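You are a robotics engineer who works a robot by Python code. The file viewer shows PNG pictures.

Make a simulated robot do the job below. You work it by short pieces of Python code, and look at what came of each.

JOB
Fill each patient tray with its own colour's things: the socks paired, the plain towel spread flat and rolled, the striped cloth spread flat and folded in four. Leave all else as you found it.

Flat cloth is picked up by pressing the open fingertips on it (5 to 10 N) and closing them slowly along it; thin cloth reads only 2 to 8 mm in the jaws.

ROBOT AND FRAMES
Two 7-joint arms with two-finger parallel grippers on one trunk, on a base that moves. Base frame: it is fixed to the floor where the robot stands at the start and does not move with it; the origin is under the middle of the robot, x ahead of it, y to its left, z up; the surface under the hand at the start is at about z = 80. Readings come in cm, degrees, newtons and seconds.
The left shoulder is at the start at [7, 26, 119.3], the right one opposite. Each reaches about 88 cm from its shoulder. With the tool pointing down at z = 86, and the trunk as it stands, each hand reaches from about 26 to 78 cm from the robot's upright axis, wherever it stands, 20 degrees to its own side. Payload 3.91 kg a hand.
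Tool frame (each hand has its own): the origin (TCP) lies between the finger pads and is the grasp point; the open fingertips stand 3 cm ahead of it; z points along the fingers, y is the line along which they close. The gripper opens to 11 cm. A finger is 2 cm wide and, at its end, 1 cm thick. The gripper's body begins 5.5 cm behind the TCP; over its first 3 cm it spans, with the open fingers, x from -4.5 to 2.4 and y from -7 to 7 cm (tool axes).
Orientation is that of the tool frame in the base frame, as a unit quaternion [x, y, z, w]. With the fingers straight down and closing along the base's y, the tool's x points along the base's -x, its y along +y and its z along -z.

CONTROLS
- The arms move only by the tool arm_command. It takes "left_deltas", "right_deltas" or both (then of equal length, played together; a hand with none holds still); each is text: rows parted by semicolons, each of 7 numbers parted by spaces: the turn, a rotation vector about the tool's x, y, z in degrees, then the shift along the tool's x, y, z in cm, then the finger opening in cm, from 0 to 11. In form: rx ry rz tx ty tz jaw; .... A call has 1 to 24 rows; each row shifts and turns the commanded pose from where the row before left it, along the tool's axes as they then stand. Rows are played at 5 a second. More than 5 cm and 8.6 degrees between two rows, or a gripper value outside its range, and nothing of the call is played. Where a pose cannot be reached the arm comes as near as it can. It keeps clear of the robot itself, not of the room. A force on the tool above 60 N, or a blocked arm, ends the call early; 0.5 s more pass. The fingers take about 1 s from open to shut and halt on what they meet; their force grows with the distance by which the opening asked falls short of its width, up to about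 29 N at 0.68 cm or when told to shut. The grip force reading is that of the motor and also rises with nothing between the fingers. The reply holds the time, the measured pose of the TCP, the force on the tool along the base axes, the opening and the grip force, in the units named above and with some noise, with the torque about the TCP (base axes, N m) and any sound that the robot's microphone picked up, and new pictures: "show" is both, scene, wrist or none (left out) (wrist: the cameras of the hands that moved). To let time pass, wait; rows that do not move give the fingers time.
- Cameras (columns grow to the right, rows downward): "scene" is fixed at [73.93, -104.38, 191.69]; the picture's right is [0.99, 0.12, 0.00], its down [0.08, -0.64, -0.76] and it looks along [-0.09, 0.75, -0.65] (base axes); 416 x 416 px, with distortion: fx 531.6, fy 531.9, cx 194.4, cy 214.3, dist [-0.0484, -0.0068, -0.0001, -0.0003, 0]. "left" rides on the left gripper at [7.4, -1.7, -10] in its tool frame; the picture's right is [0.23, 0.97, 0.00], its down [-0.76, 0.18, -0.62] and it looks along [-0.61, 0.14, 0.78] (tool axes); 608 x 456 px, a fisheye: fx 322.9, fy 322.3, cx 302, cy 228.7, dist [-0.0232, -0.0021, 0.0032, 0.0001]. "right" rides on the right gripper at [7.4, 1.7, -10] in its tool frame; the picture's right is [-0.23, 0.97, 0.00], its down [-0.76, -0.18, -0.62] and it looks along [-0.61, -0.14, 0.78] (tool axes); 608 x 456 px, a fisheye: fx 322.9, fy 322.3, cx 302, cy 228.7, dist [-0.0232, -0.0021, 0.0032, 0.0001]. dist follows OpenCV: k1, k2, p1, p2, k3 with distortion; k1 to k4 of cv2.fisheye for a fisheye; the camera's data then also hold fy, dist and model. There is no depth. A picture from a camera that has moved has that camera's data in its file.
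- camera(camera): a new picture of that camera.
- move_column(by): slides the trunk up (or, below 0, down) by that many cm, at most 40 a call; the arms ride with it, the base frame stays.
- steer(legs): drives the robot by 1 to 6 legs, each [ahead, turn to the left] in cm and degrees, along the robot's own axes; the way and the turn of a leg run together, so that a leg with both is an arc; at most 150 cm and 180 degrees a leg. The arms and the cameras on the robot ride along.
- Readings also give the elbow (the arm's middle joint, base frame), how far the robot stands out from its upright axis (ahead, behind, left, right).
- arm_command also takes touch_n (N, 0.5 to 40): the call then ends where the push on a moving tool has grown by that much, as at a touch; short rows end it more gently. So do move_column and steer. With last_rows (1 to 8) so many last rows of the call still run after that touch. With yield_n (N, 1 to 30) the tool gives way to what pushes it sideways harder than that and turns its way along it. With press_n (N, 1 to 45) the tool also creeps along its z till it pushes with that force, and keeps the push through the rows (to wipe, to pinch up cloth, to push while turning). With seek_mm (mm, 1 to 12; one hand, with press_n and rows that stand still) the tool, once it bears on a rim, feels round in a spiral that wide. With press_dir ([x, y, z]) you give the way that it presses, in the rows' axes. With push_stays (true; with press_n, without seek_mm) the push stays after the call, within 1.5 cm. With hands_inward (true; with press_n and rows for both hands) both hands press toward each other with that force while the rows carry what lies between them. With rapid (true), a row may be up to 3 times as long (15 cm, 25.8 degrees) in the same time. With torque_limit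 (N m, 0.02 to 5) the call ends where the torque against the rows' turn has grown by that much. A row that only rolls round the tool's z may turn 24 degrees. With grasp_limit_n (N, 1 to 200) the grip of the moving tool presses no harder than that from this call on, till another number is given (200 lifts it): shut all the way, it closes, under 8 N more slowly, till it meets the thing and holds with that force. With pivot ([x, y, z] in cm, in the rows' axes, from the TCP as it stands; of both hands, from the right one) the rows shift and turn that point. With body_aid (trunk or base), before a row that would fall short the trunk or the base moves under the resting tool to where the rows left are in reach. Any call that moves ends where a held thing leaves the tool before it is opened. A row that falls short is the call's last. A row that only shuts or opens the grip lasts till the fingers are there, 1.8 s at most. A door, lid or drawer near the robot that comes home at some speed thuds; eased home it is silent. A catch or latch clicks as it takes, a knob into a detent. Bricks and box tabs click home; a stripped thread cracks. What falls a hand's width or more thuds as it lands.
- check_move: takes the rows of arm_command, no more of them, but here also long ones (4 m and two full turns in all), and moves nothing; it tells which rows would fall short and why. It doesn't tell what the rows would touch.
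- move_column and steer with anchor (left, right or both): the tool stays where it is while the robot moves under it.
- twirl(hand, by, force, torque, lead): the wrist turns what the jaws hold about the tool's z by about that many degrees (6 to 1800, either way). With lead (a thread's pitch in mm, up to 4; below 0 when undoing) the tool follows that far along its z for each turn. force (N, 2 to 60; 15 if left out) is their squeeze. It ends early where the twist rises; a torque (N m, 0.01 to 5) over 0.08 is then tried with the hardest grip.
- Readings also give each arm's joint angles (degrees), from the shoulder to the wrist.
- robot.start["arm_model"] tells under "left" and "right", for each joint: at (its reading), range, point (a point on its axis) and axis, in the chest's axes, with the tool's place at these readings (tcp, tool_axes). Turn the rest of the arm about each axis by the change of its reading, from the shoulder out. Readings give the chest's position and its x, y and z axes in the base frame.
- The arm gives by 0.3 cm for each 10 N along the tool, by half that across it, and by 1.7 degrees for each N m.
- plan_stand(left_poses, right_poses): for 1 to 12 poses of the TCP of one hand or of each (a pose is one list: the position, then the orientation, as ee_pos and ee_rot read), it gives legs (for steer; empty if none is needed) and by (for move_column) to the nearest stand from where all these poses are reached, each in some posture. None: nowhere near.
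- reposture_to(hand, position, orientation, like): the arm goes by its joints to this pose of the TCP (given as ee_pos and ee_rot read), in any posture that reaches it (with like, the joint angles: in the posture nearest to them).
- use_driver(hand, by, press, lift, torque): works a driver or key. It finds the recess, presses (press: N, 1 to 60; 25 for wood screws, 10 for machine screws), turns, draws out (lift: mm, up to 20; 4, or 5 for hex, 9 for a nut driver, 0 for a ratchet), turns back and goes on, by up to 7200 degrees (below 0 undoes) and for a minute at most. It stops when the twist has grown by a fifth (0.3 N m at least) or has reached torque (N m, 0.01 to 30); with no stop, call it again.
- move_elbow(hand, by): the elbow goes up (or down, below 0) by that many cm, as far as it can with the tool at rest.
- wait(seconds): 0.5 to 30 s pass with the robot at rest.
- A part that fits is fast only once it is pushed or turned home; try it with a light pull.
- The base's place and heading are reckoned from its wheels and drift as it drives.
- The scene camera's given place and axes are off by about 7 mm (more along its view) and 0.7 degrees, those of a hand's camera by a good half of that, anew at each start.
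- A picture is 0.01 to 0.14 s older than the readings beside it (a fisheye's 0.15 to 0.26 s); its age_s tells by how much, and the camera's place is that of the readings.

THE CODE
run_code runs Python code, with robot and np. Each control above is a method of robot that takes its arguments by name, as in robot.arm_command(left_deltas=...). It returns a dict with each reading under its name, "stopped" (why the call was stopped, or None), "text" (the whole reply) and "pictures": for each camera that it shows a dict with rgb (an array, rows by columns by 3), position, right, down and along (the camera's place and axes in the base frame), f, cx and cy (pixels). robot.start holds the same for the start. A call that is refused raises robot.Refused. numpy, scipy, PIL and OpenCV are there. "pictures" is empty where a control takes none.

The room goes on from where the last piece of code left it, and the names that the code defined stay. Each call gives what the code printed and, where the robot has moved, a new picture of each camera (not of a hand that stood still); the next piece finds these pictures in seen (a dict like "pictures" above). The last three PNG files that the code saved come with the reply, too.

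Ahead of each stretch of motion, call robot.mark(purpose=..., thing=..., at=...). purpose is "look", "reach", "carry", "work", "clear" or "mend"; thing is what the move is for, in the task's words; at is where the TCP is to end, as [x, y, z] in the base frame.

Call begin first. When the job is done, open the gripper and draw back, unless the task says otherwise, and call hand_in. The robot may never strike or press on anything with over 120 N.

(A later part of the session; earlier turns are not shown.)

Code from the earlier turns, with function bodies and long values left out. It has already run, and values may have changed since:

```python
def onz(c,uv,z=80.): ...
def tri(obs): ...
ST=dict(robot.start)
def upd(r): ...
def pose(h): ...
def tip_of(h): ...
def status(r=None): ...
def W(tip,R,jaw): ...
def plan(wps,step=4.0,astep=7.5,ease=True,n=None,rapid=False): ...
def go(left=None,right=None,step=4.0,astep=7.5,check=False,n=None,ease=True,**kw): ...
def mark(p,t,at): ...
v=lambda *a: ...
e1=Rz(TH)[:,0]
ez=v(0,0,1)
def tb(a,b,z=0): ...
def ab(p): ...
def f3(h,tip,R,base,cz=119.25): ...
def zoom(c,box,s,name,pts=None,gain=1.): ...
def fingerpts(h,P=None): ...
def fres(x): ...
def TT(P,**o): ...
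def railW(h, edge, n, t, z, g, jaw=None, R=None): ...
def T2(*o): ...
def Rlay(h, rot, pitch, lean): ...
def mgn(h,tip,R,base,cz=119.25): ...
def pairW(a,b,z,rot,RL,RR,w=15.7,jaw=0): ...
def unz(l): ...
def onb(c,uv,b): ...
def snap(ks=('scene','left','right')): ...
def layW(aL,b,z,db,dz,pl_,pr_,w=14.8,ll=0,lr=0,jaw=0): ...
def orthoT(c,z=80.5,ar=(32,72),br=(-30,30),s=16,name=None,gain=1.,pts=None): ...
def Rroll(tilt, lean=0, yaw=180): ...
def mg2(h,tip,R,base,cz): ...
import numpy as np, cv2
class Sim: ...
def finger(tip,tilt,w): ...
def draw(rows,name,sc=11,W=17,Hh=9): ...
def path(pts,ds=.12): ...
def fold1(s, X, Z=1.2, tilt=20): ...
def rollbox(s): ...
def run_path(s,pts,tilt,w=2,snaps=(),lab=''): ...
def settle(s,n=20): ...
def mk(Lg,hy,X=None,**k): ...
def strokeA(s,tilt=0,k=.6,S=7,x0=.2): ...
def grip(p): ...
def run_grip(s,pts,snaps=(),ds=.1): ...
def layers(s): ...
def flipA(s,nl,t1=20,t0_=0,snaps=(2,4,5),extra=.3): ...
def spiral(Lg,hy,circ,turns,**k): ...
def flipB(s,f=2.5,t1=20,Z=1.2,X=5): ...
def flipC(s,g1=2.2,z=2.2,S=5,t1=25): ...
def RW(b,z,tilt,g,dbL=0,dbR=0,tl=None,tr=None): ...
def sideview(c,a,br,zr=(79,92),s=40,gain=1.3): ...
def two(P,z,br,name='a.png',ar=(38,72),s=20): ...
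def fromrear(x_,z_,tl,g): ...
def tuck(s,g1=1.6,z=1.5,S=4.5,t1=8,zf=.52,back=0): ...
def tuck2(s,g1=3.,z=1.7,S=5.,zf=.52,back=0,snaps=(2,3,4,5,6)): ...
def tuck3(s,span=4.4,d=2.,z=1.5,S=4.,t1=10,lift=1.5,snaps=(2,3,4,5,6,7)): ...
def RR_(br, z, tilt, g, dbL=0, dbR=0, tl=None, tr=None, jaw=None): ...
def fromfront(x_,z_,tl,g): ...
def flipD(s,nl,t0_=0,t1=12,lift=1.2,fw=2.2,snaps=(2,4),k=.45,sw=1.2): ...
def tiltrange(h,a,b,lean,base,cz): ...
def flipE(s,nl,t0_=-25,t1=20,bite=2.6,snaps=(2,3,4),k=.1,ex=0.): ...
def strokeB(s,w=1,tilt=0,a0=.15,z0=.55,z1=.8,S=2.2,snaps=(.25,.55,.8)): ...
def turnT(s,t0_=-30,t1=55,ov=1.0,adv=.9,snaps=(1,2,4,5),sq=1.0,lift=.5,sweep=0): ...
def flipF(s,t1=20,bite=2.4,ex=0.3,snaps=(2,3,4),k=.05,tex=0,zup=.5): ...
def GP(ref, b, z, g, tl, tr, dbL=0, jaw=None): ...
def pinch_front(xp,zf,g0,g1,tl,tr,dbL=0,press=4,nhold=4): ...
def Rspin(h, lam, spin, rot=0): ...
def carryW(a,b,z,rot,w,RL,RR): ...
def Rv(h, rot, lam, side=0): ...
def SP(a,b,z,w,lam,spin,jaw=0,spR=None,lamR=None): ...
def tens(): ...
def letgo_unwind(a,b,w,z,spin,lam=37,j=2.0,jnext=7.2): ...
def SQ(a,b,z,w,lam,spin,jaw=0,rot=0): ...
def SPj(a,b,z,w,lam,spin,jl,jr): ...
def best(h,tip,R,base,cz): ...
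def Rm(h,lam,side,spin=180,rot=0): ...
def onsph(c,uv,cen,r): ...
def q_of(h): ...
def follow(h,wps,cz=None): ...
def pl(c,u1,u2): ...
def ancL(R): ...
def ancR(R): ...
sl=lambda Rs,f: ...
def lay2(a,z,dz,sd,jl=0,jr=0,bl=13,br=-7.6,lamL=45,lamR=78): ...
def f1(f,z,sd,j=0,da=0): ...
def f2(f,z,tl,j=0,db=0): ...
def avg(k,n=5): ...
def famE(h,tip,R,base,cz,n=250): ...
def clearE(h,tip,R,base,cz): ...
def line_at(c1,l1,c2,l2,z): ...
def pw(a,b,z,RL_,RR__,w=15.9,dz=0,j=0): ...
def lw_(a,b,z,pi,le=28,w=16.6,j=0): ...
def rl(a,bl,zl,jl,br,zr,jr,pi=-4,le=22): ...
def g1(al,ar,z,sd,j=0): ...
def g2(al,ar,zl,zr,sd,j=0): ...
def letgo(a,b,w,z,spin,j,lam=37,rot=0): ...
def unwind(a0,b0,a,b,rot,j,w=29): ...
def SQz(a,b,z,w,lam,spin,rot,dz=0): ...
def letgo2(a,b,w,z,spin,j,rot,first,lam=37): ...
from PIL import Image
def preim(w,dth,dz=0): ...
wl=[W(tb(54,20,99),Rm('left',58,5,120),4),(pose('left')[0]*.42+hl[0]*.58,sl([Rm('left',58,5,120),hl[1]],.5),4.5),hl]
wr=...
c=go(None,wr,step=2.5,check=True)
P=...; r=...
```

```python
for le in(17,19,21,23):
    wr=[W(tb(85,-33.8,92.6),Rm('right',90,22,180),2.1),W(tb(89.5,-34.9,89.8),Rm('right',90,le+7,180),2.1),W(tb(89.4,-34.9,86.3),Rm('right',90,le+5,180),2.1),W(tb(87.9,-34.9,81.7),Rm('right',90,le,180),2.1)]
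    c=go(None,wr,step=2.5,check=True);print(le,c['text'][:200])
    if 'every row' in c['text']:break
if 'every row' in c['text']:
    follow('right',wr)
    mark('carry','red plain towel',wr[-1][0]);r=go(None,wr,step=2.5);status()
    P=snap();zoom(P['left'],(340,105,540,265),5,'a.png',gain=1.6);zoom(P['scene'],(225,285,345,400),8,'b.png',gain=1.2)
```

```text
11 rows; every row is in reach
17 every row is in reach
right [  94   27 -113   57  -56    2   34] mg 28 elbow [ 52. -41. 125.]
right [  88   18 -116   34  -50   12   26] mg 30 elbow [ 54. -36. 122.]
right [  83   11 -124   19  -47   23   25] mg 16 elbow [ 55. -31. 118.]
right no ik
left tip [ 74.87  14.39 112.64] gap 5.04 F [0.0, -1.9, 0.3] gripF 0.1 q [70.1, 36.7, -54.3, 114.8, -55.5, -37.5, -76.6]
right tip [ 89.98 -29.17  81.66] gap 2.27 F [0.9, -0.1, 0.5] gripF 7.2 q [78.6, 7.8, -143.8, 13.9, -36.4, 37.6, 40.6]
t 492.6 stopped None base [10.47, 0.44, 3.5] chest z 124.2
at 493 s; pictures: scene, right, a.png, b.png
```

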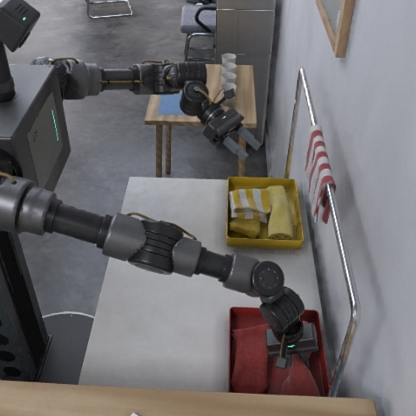

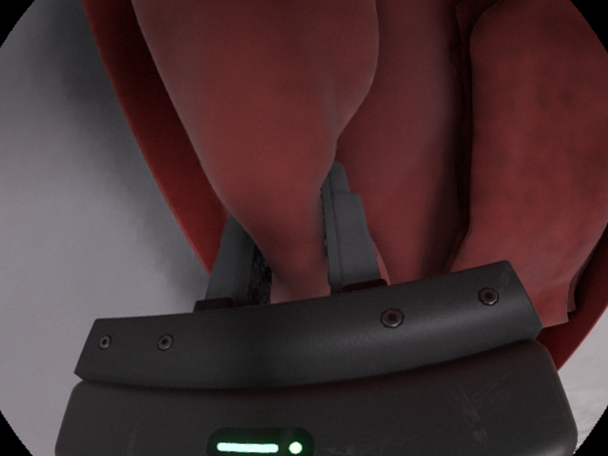

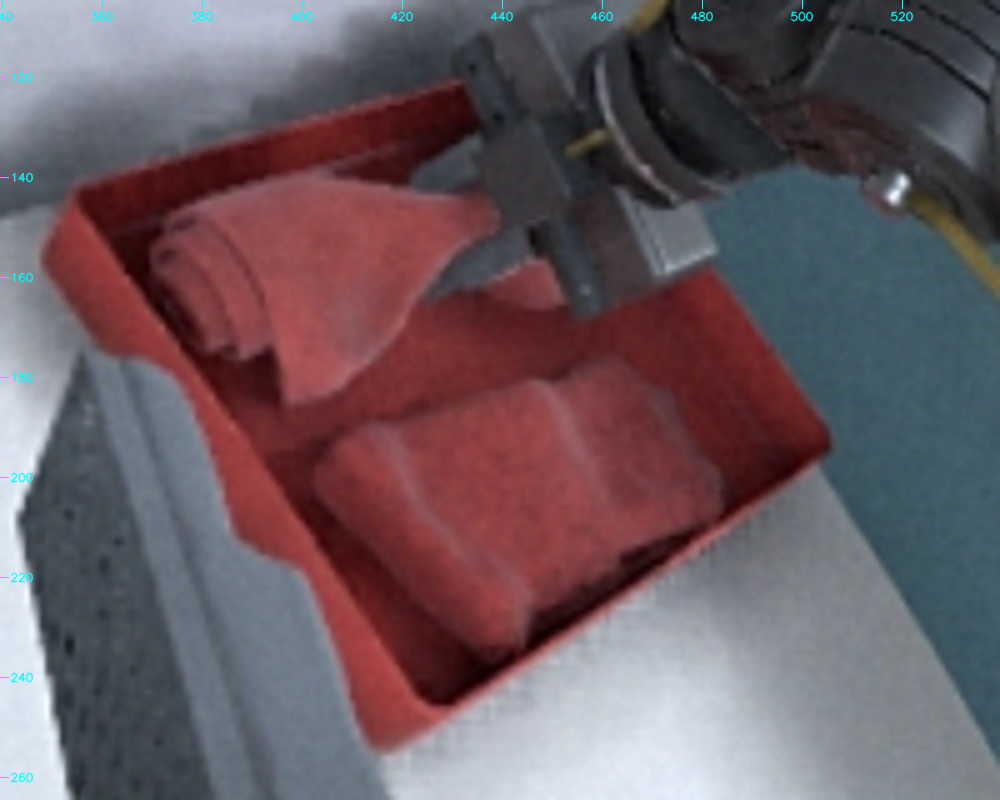

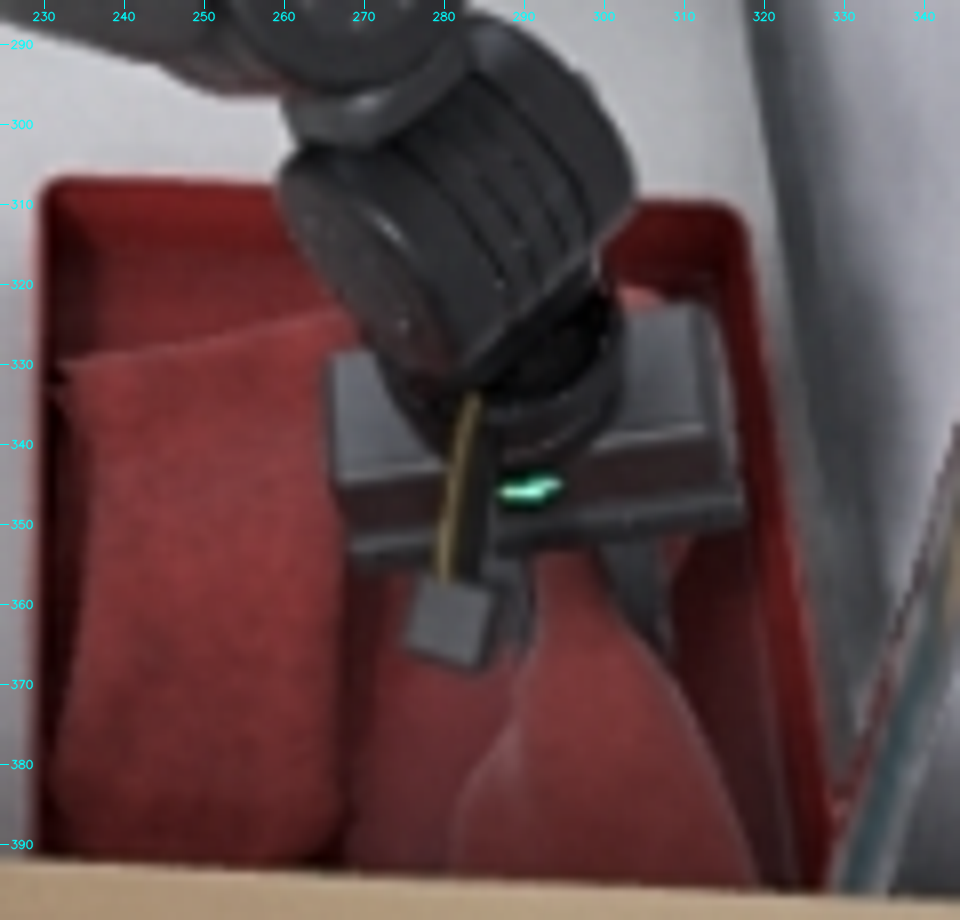

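```python
P={k:avg(k,5) for k in('scene','left','right')}
for z in(80.7,82,83.5):print(z,ab(onz(P['left'],(396.5,185),z)[0]),ab(onz(P['left'],(405,183),z)[0]),ab(onz(P['left'],(452,166),z)[0]),ab(onz(P['scene'],(281.5,388),z)[0]),ab(onz(P['right'],(378,50),z)[0]))
zoom(P['left'],(360,125,470,205),10,'a.png',gain=1.9)
Image.fromarray(np.hstack([orthoT(P['left'],81.5,(68,96),(-52,-16),18,gain=1.8),orthoT(P['right'],81.5,(68,96),(-52,-16),18,gain=1.5),orthoT(P['scene'],81.5,(68,96),(-52,-16),18,gain=1.3)])).save('b.png')
```

```text
80.7 [ 83.94 -23.94  80.7 ] [ 83.65 -26.04  80.7 ] [ 82.99 -41.15  80.7 ] [ 83.25 -40.89  80.7 ] [ 83.58 -40.37  80.7 ]
82 [ 83.52 -22.76  82.  ] [ 83.23 -24.81  82.  ] [ 82.59 -39.46  82.  ] [ 83.05 -41.69  82.  ] [ 83.45 -40.57  82.  ]
83.5 [ 83.03 -21.41  83.5 ] [ 82.75 -23.38  83.5 ] [ 82.13 -37.51  83.5 ] [ 82.83 -42.62  83.5 ] [ 83.3  -40.81  83.5 ]
at 493 s; pictures: a.png, b.png
```

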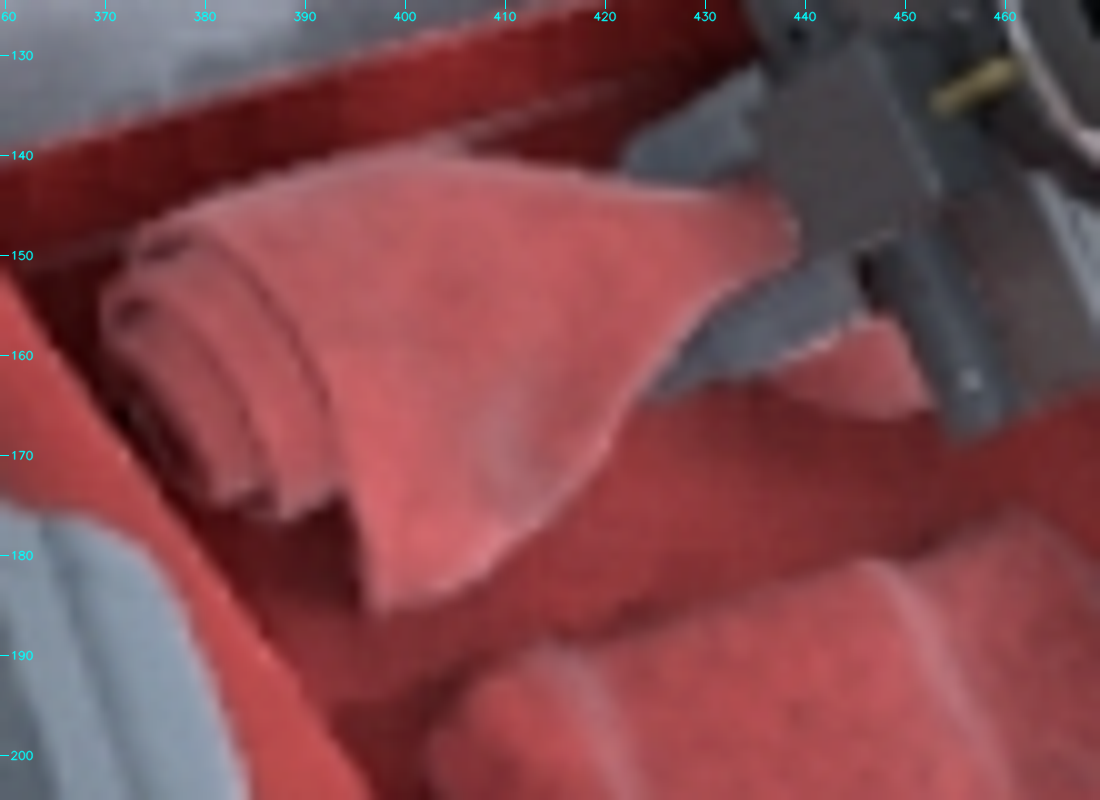

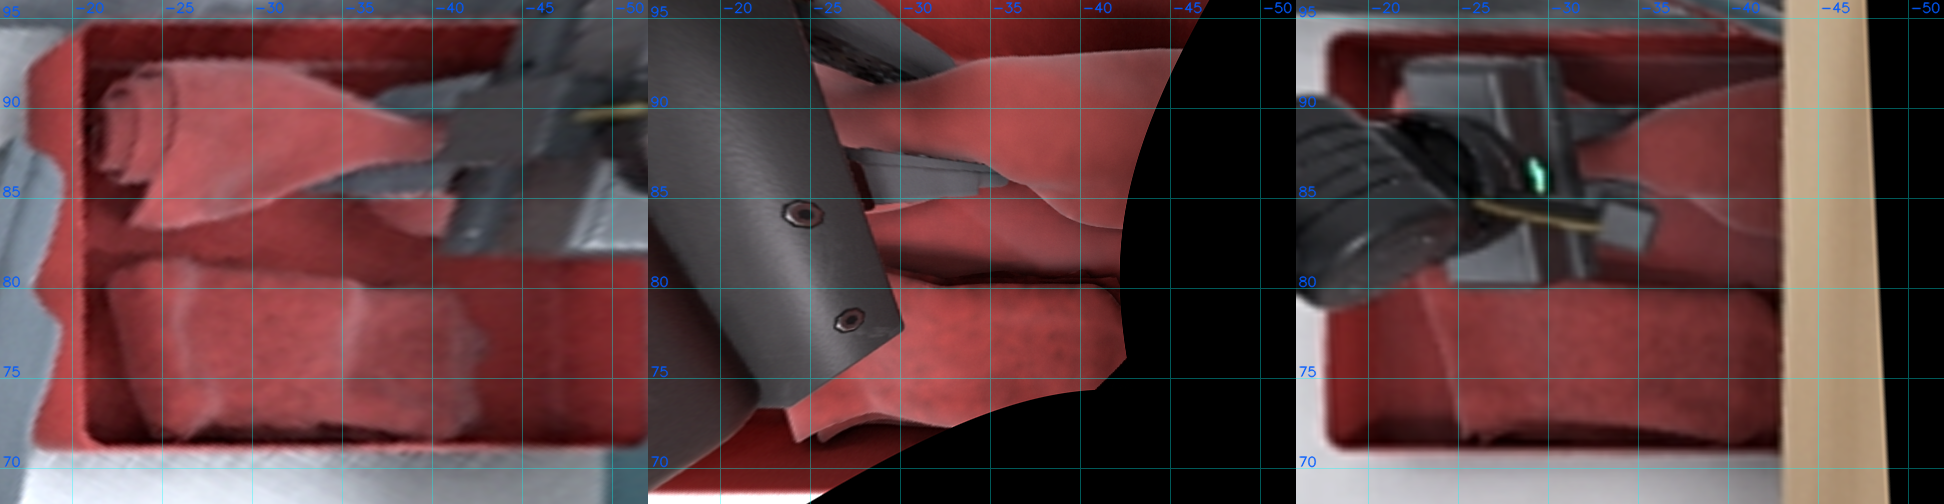

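```python
hr=railW('right',(89,-17.5),-12,-6,112.6,5)
w1=[W(tb(87.7,-34.9,82.1),Rm('right',90,17,180),4.3),W(tb(87.4,-34.9,82.8),Rm('right',90,17,180),6.4),W(tb(87.0,-34.9,84.6),Rm('right',90,17,180),7.6),W(tb(85.8,-34.6,89),Rm('right',90,19,180),7.8)]
Rm_=sl([Rm('right',90,19,180),hr[1]],.45)
w2=[W(tb(80.5,-31,101),Rm_,6.5),hr]
follow('right',w1+w2)
c=go(None,w1+w2,check=True);print(c['text'][:300])
if 'every row' in c['text']:
    mark('clear','red plain towel',w1[-1][0])
    p0,R0=pose('right')
    sq=plan({'right':w1+w2},4.0,7.5)
    print(len(sq['right']),[round(float(x[2]),1) for x in sq['right']])
```

```text
right [  79    7 -146   14  -34   40   43] mg 0 elbow [ 54. -30. 114.]
right [  80    8 -139   15  -41   35   36] mg 7 elbow [ 54. -30. 115.]
right [  83   11 -127   21  -49   26   27] mg 18 elbow [ 54. -31. 118.]
right [  88   22 -110   43  -57    6   25] mg 27 elbow [ 53. -38. 122.]
right [ 103   45 -114   99  -42  -26   -3] mg 32 elbow [ 46. -51. 129.]
right [ 109   55 -117  115  -15  -18  -74] mg 28 elbow [ 40. -56. 131.]
21 rows; every row is in reach
every row is in reach
21 [3.5, 6.0, 7.7, 7.8, 7.6, 7.4, 7.2, 7.1, 6.9, 6.7, 6.6, 6.4, 6.2, 6.1, 5.9, 5.7, 5.6, 5.4, 5.2, 5.1, 5.0]
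at 493 s; pictures: scene
```

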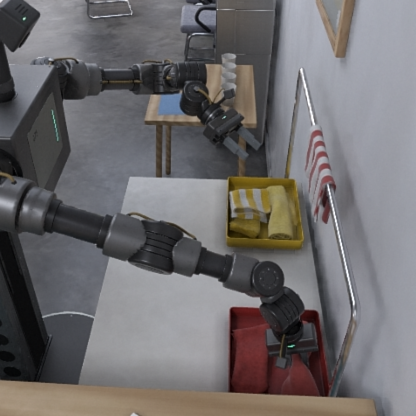

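```python
mark('clear','red plain towel',w1[-1][0]);go(None,w1,n=7,ease=False);status()
P1=snap(('right','left'));zoom(P1['left'],(340,105,540,265),5,'a.png',gain=1.6)
mark('reach','red striped cloth',hr[0]);go(None,w2,astep=12,step=5,rapid=True);status();print(ab(ST['right_elbow']))
P={k:avg(k,4) for k in('scene','left','right')}
Image.fromarray(np.hstack([orthoT(P[k],82.5,(68,96),(-54,-16),17,gain=1.5) for k in('left','right','scene')])).save('b.png')
```

```text
left tip [ 74.86  14.35 112.66] gap 5.04 F [0.0, -2.1, 0.4] gripF 0.1 q [70.1, 36.7, -54.2, 114.8, -55.5, -37.5, -76.6]
right tip [ 87.76 -29.02  88.95] gap 7.9 F [0.9, -0.1, 0.2] gripF 0.0 q [92.8, 23.0, -123.1, 50.0, -49.5, 11.2, 36.0]
t 495.1 stopped None base [10.47, 0.44, 3.5] chest z 124.17
left tip [ 74.85  14.37 112.61] gap 5.04 F [-0.1, -2.2, 0.4] gripF 0.0 q [70.2, 36.7, -54.2, 114.8, -55.6, -37.4, -76.4]
right tip [ 76.93 -16.61 112.71] gap 5.01 F [0.8, -0.5, 0.0] gripF 0.1 q [113.7, 54.3, -122.4, 115.6, -11.9, -17.5, -72.9]
t 497.9 stopped None base [10.47, 0.44, 3.5] chest z 124.09
[ 40.7  -55.54 132.3 ]
at 498 s; pictures: scene, right, a.png, b.png
```

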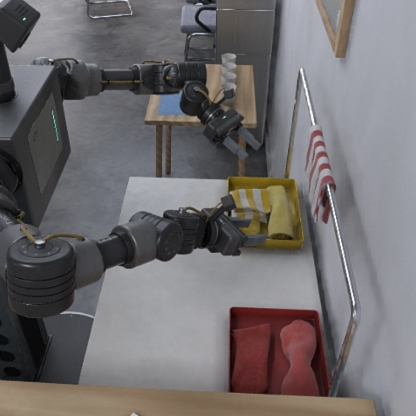

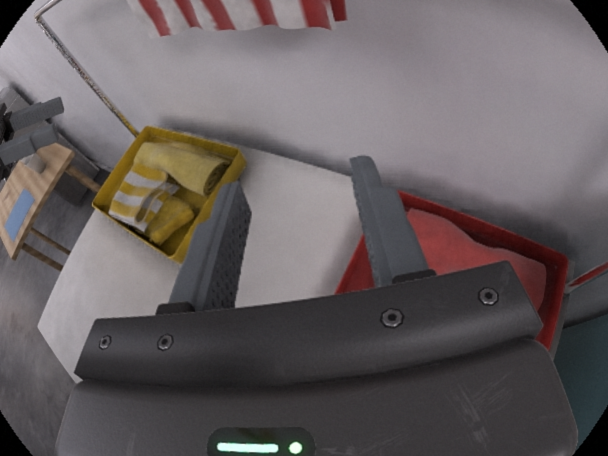

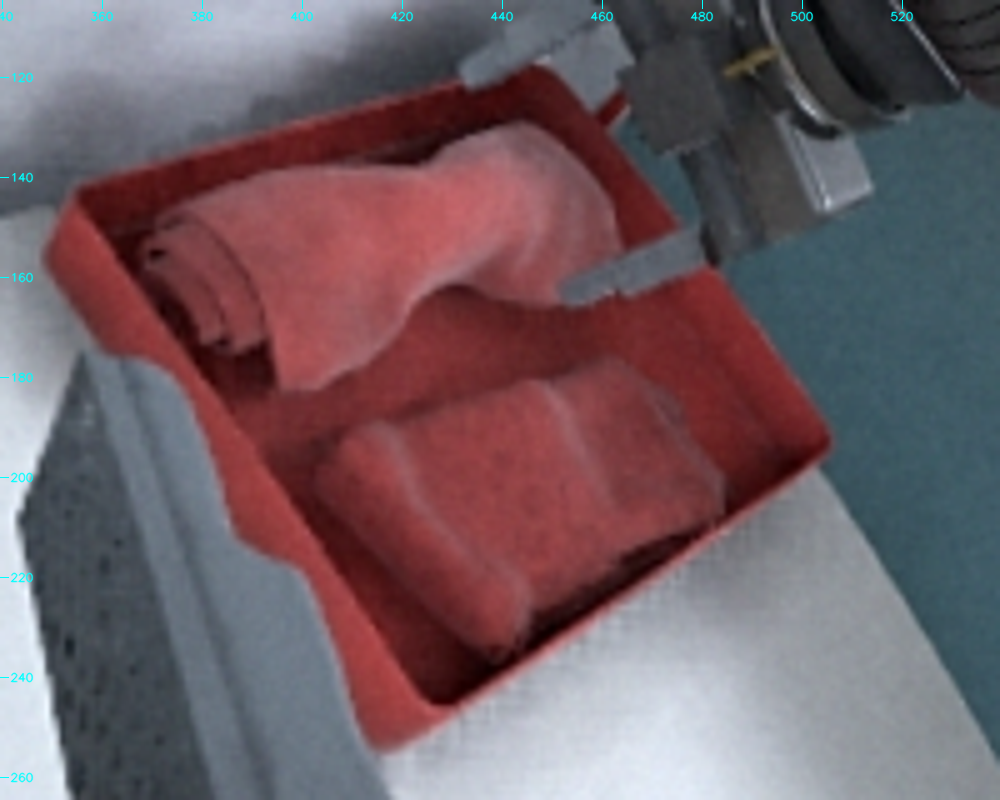

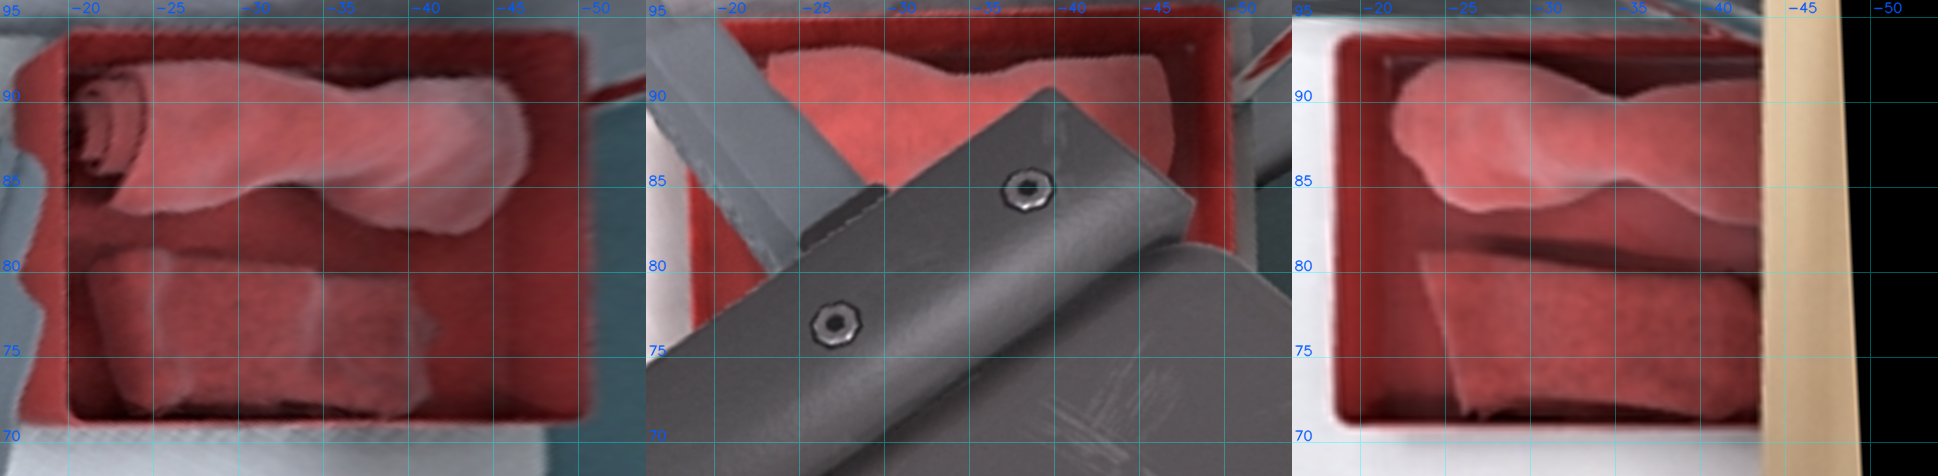

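```python
zoom(P['left'],(225,0,485,70),6,'a.png',gain=1.5)
zoom(P['right'],(115,0,375,70),6,'b.png',gain=1.2)
zoom(P['scene'],(290,115,350,235),8,'c.png',gain=1.2)
```

```text
at 498 s; pictures: a.png, b.png, c.png
```

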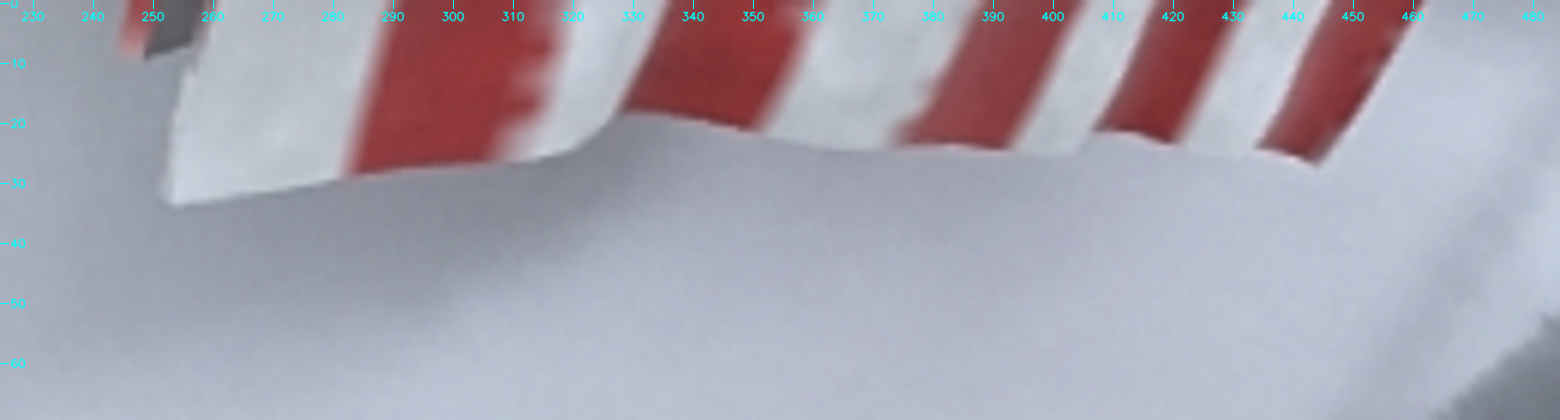

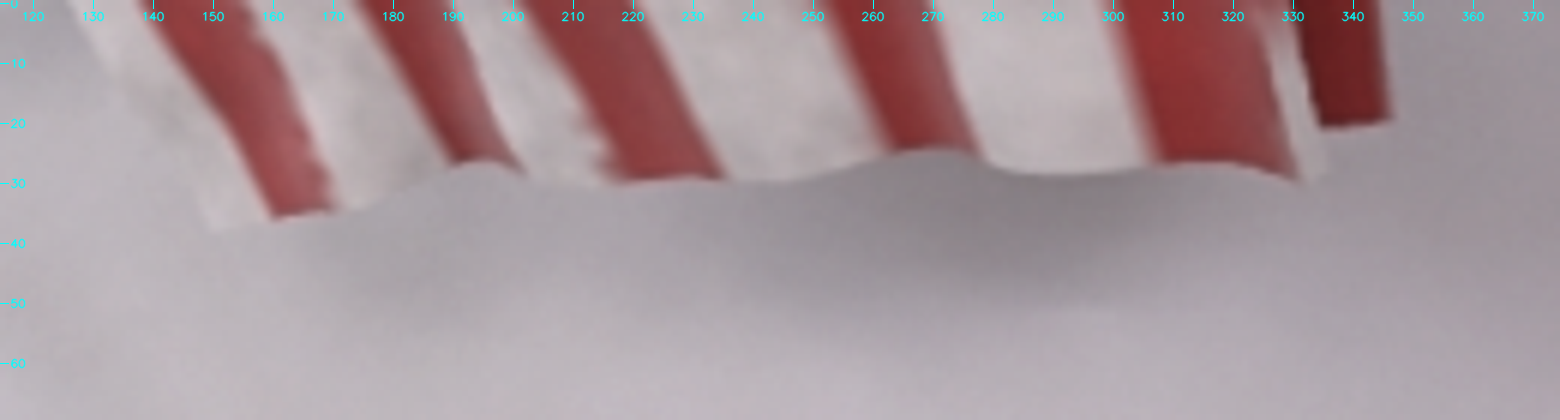

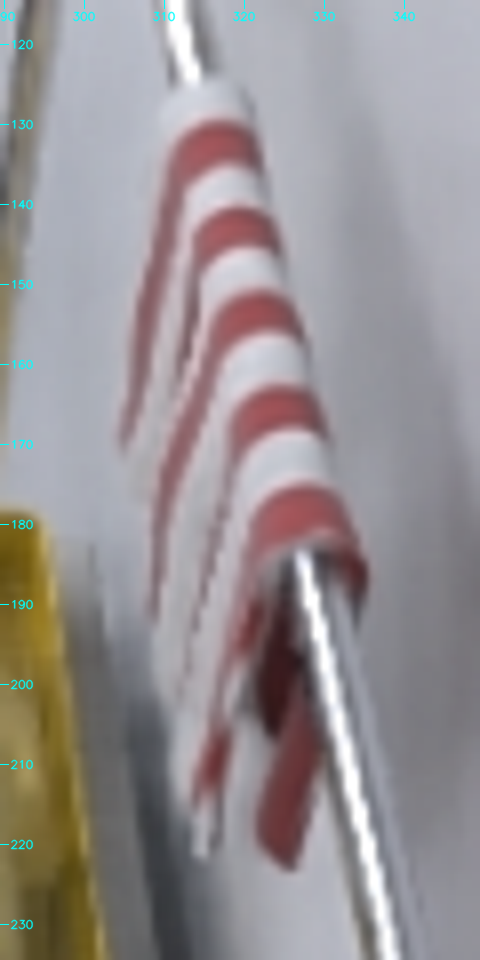

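```python
print('FL',TT(P,left=(253,33.5),right=(149.5,38)))
print('s1',TT(P,left=(282,29.3),right=(159.8,36)), TT(P,left=(282,29.3),right=(159.8,36),scene=(304.7,171)))
print('s2',TT(P,left=(308,26.3),right=(171,34.7)))
print('s last L',TT(P,left=(434,24.3),right=(307,26.5)))
print('s last R',TT(P,left=(444.5,27),right=(331,30)),TT(P,left=(444.5,27),right=(331,30),scene=(314,216)))
print('FR',TT(P,right=(335.5,29),scene=(315,221.8)))
print('RR',TT(P,right=(346.5,19.3),scene=(326,223.3)),TT(P,right=(334.5,21),scene=(321.7,219.5)))
c=P['left']
for z in(112,113,114,115):print(z,ab(onz(c,(247,9.5),z)[0]))
```

```text
FL (array([ 88.08,   5.92, 111.99]), [0.14, 0.14])
s1 (array([ 88.06,   3.63, 112.11]), [0.1, 0.1]) (array([ 88.55,   3.34, 111.74]), [0.14, 0.67, 0.67])
s2 (array([ 88.04,   1.41, 112.19]), [0.1, 0.1])
s last L (array([ 88.66, -14.91, 112.5 ]), [0.13, 0.13])
s last R (array([ 88.58, -16.95, 112.39]), [0.18, 0.18]) (array([ 88.65, -16.76, 112.55]), [0.36, 0.18, 0.41])
FR (array([ 89.14, -17.24, 112.12]), [0.3, 0.3])
RR (array([ 91.77, -16.93, 111.54]), [0.33, 0.33]) (array([ 90.79, -16.29, 111.94]), [0.21, 0.21])
112 [ 92.34   4.66 112.  ]
113 [ 90.49   5.54 113.  ]
114 [ 88.63   6.41 114.  ]
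115 [ 86.78   7.29 115.  ]
at 498 s; pictures: none, as the robot has not moved
```

```python
eL=(88.1,5.9);eR=(88.9,-17.5);zL,zR=113.0,113.3
wl=[railW('left',eL,-2.5,-3.6,zL,5),railW('left',eL,1.0,-1.3,zL,5)]
wr=[railW('right',eR,-2.5,-3.6,zR,5),railW('right',eR,0.7,-1.3,zR,5)]
c=go(wl,wr,step=3,check=True);print(c['text'][:200])
if 'every row' in c['text']:
    mark('reach','red striped cloth',wl[-1][0]);go(wl,wr,step=3);status()
    P2={k:avg(k,4) for k in('scene','left','right')}
    zoom(P2['left'],(180,0,440,220),4,'a.png',gain=1.5);zoom(P2['right'],(160,0,420,220),4,'b.png',gain=1.2);zoom(P2['scene'],(280,115,350,250),7,'c.png',gain=1.2)
```

```text
6 rows; every row is in reach
every row is in reach
left tip [ 87.09  10.86 112.97] gap 5.04 F [-0.1, -1.9, 0.6] gripF 0.2 q [74.5, 23.6, -56.8, 83.6, -44.8, -29.0, -96.6]
right tip [ 89.01 -11.02 113.31] gap 5.01 F [0.7, -0.4, 0.2] gripF 0.1 q [107.4, 36.5, -118.9, 87.8, -10.5, -7.1, -70.3]
t 499.6 stopped None base [10.47, 0.44, 3.5] chest z 124.1
at 500 s; pictures: scene, right, left, a.png, b.png, c.png
```

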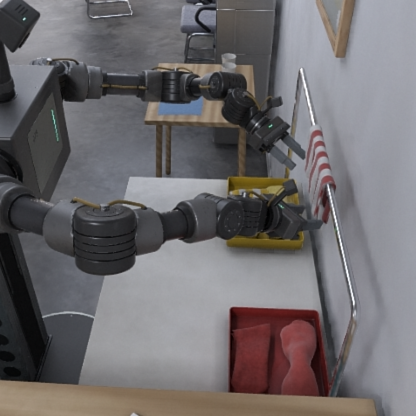

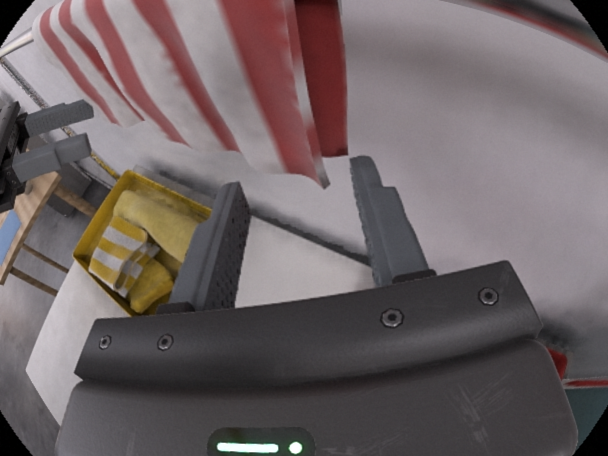

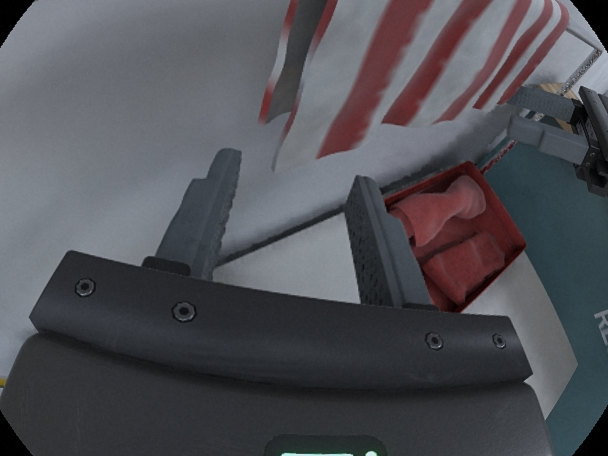

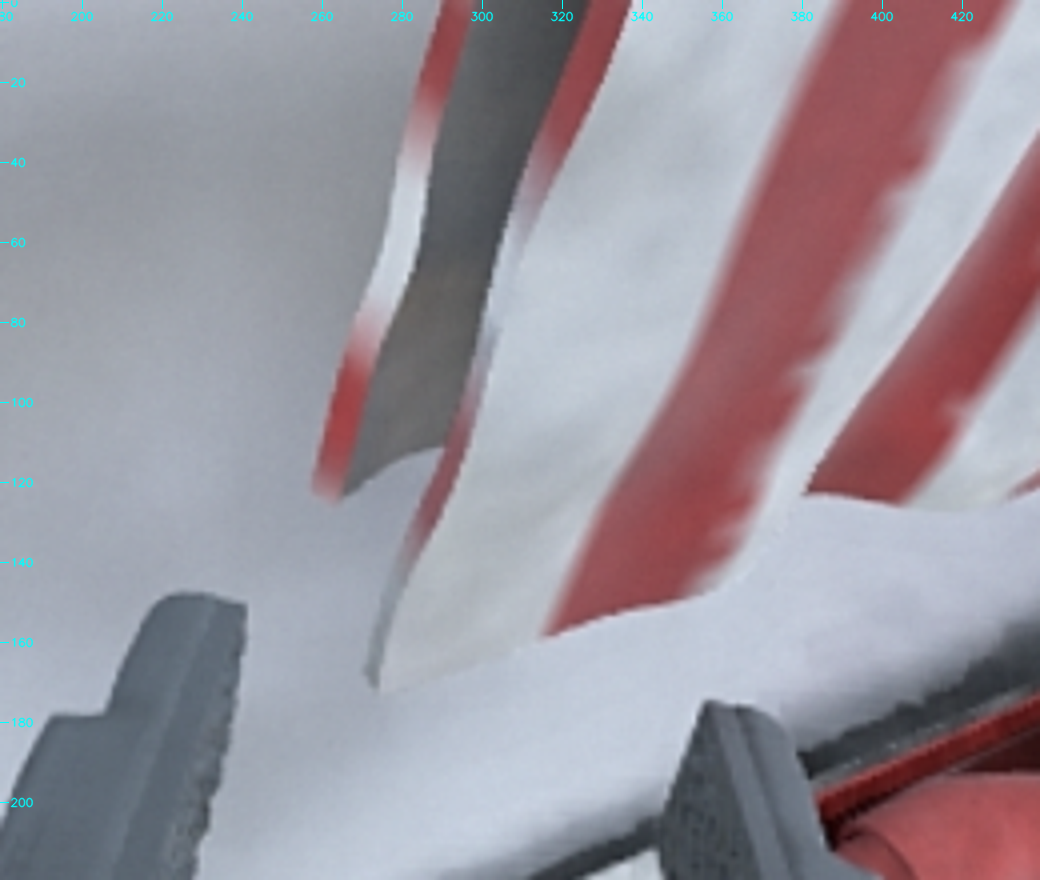

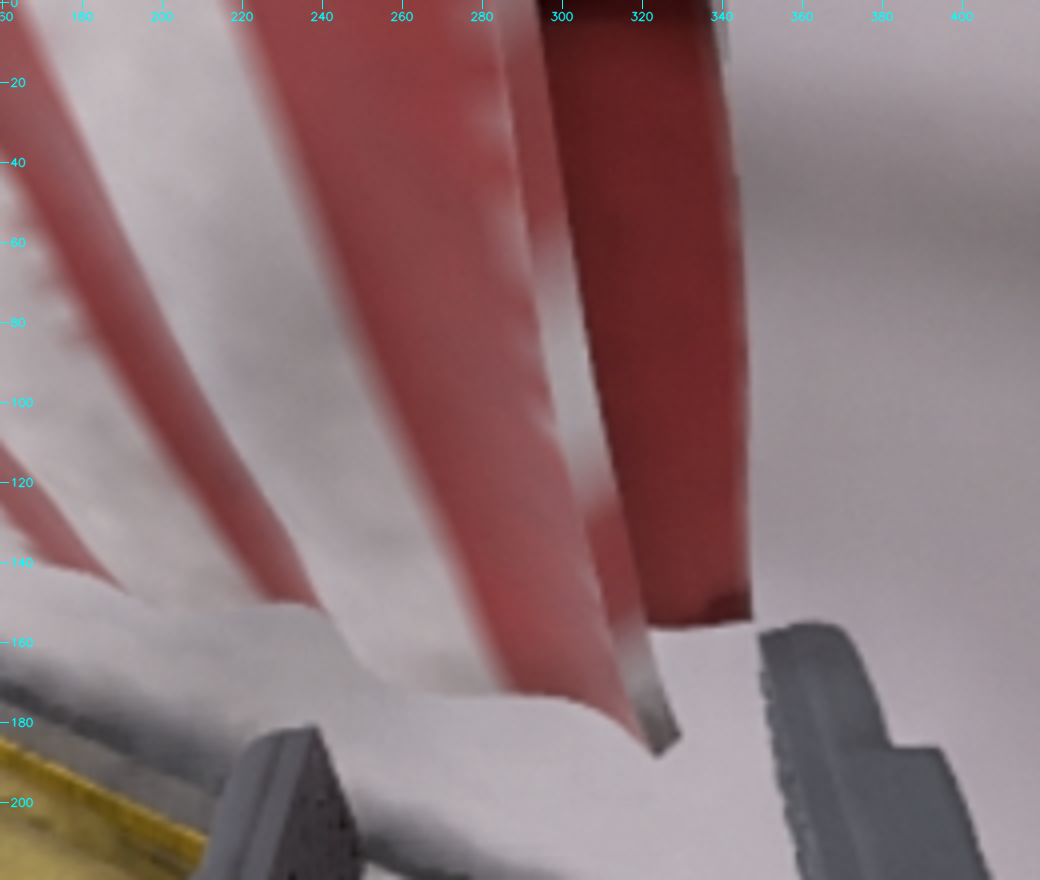

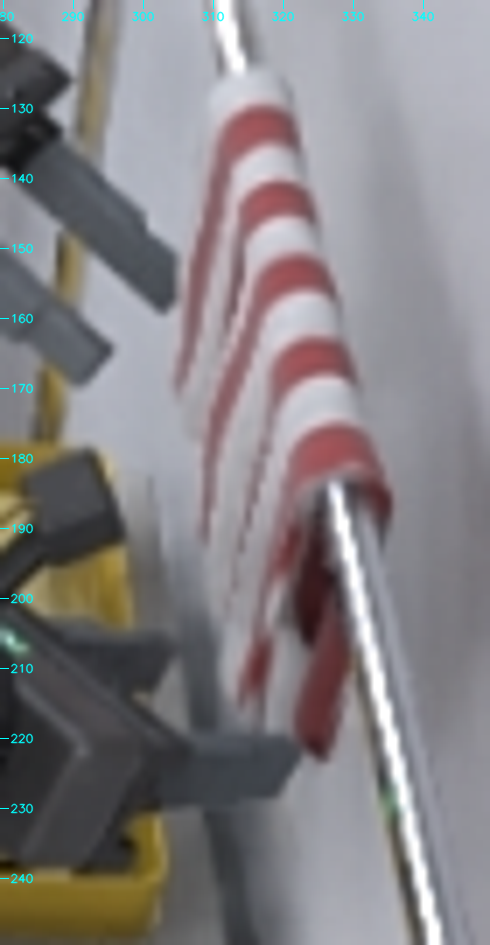

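```python
def T2(*o):
    p,e=tri(list(o));return ab(p),e
print('FL',T2((P['left'],(253,33.5)),(P2['left'],(273.5,172))))
print('RL',T2((P['left'],(248,9.5)),(P2['left'],(264,125))))
print('s1',T2((P['left'],(282,29.3)),(P2['left'],(315,158.5))))
print('FR',T2((P['right'],(335,29.5)),(P2['right'],(329,184))),T2((P['right'],(331,30.5)),(P2['right'],(324,188.5))))
print('RR',T2((P['right'],(346.5,19.3)),(P2['right'],(347.5,154))))
print('sR',T2((P['right'],(307,26.5)),(P2['right'],(287,172.5))))
```

```text
FL (array([ 89.17,   5.34, 111.45]), [0.06, 0.06])
RL (array([ 91.43,   4.93, 112.48]), [0.07, 0.07])
s1 (array([ 89.07,   2.96, 111.58]), [0.06, 0.06])
FR (array([ 89.02, -17.44, 112.44]), [0.31, 0.31]) (array([ 88.64, -17.36, 112.56]), [0.34, 0.34])
RR (array([ 91.11, -17.44, 112.27]), [0.32, 0.32])
sR (array([ 88.84, -15.17, 112.53]), [0.3, 0.3])
at 500 s; pictures: none, as the robot has not moved
```

```python
zoom(P2['right'],(40,70,200,190),7,'a.png',gain=1.3);zoom(P2['left'],(440,60,600,180),7,'b.png',gain=1.6)
def prj(c,p):
    best_=None
    import scipy.optimize as so
    f=lambda uv:(lambda q:q[:2]-p[:2])(onz(c,uv,p[2])[0])
    return so.least_squares(f,[300,150]).x.round(1)
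for h,o in(('left','right'),('right','left')):
    p,R=pose(h);tp=p+R[:,2]*3;y=R[:,1]*np.sign(R[:,1]@e1)
    print(h,'outer inner-edge top',ab(tp+y*2.5+R[:,0]),prj(P2[o],tp+y*2.5+R[:,0]),'bottom',prj(P2[o],tp+y*2.5-R[:,0]))
for q in((89.17,5.34,111.45),(88.08,5.92,111.99)):print(q,prj(P2['right'],tb(*q)))
for q in((89.0,-17.44,112.44),(88.6,-16.95,112.4)):print(q,prj(P2['left'],tb(*q)))
```

```text
left outer inner-edge top [ 89.39   7.02 113.89] [ 86.8 101. ] bottom [ 91.  117.7]
right outer inner-edge top [ 89.89 -18.54 114.22] [510.3  82.6] bottom [506.6 100. ]
(89.17, 5.34, 111.45) [106.6 120.5]
(88.08, 5.92, 111.99) [ 93.7 125.2]
(89.0, -17.44, 112.44) [501.5 102.6]
(88.6, -16.95, 112.4) [501.9 106.6]
at 500 s; pictures: a.png, b.png
```

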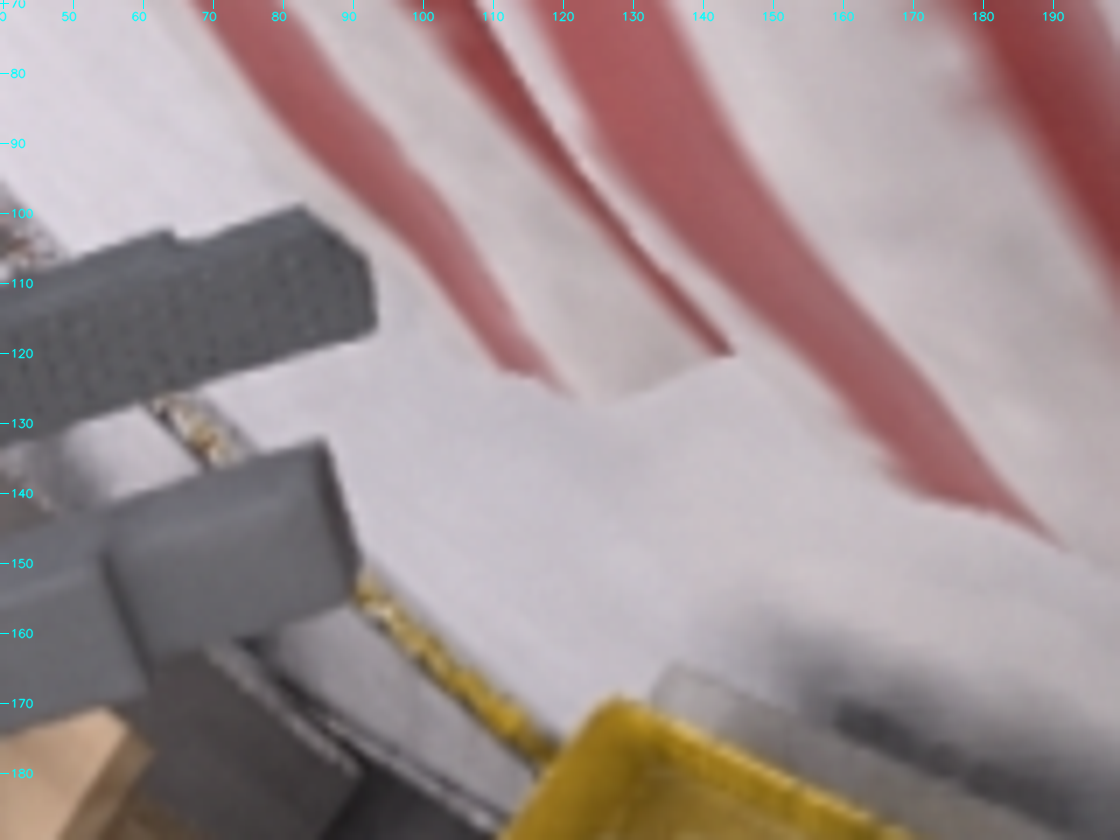

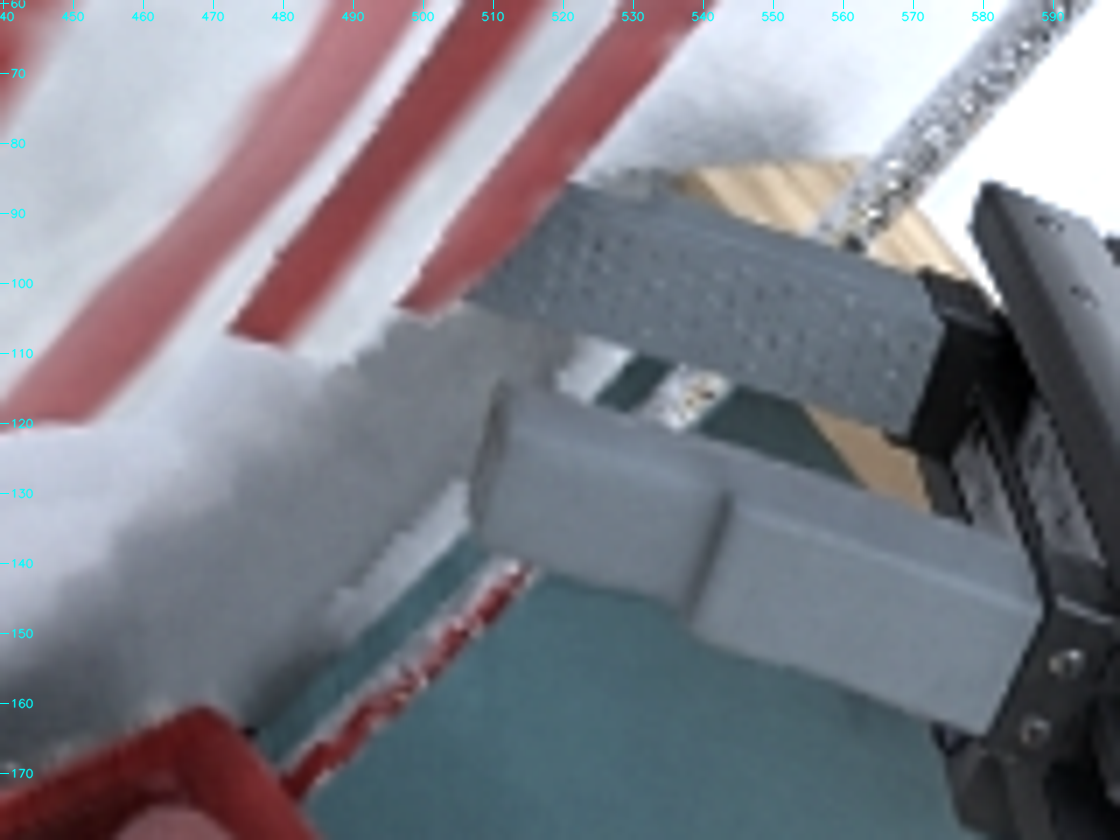

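```python
print(TT(P2,left=(315,158.5),right=(110.5,122.5)),TT(P2,left=(315,158.5),right=(108.5,122.5)))
print(T2((P['left'],(282,29.3)),(P2['left'],(315,158.5)),(P2['right'],(109.5,122.5)),(P['right'],(159.8,36))))
for z in(111.5,111.75,112):print(ab(onz(P2['left'],(273.5,172),z)[0]))
for z in(112.5,112.75,113):print(ab(onz(P2['left'],(264,125),z)[0]))
```

```text
(array([ 88.8 ,   3.18, 112.05]), [0.0, 0.0]) (array([ 88.7 ,   3.27, 112.18]), [0.02, 0.02])
(array([ 88.47,   3.45, 112.08]), [0.1, 0.3, 0.31, 0.5])
[ 89.13   5.3  111.5 ]
[ 88.99   5.41 111.75]
[ 88.85   5.52 112.  ]
[ 91.4    4.86 112.5 ]
[ 91.2    4.99 112.75]
[ 91.     5.12 113.  ]
at 500 s; pictures: none, as the robot has not moved
```

```python
eL=(88.85,5.55);eR=(88.9,-17.45);zL,zR=113.0,113.4
wl=[railW('left',eL,.75,-1.0,zL,5),railW('left',eL,.8,.8,zL,5),railW('left',eL,1.25,1.8,zL,5)]
wr=[railW('right',eR,.7,-1.0,zR,5),railW('right',eR,.75,.8,zR,5),railW('right',eR,1.2,1.8,zR,5)]
mark('reach','red striped cloth',wl[-1][0]);go(wl,wr,step=1.2);status()
P3=snap();zoom(P3['left'],(180,40,440,260),4,'a.png',gain=1.5);zoom(P3['right'],(160,40,420,260),4,'b.png',gain=1.2)
```

```text
left tip [ 88.45   7.41 113.03] gap 4.94 F [-0.1, -2.1, 0.2] gripF 0.1 q [76.0, 18.5, -58.3, 78.1, -43.5, -29.5, -97.5]
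right tip [ 89.4   -7.91 113.48] gap 5.01 F [0.5, -0.6, -0.1] gripF 0.0 q [106.7, 32.7, -117.6, 86.3, -11.7, -9.0, -68.7]
t 501.2 stopped None base [10.47, 0.44, 3.5] chest z 124.1
at 501 s; pictures: scene, right, left, a.png, b.png
```

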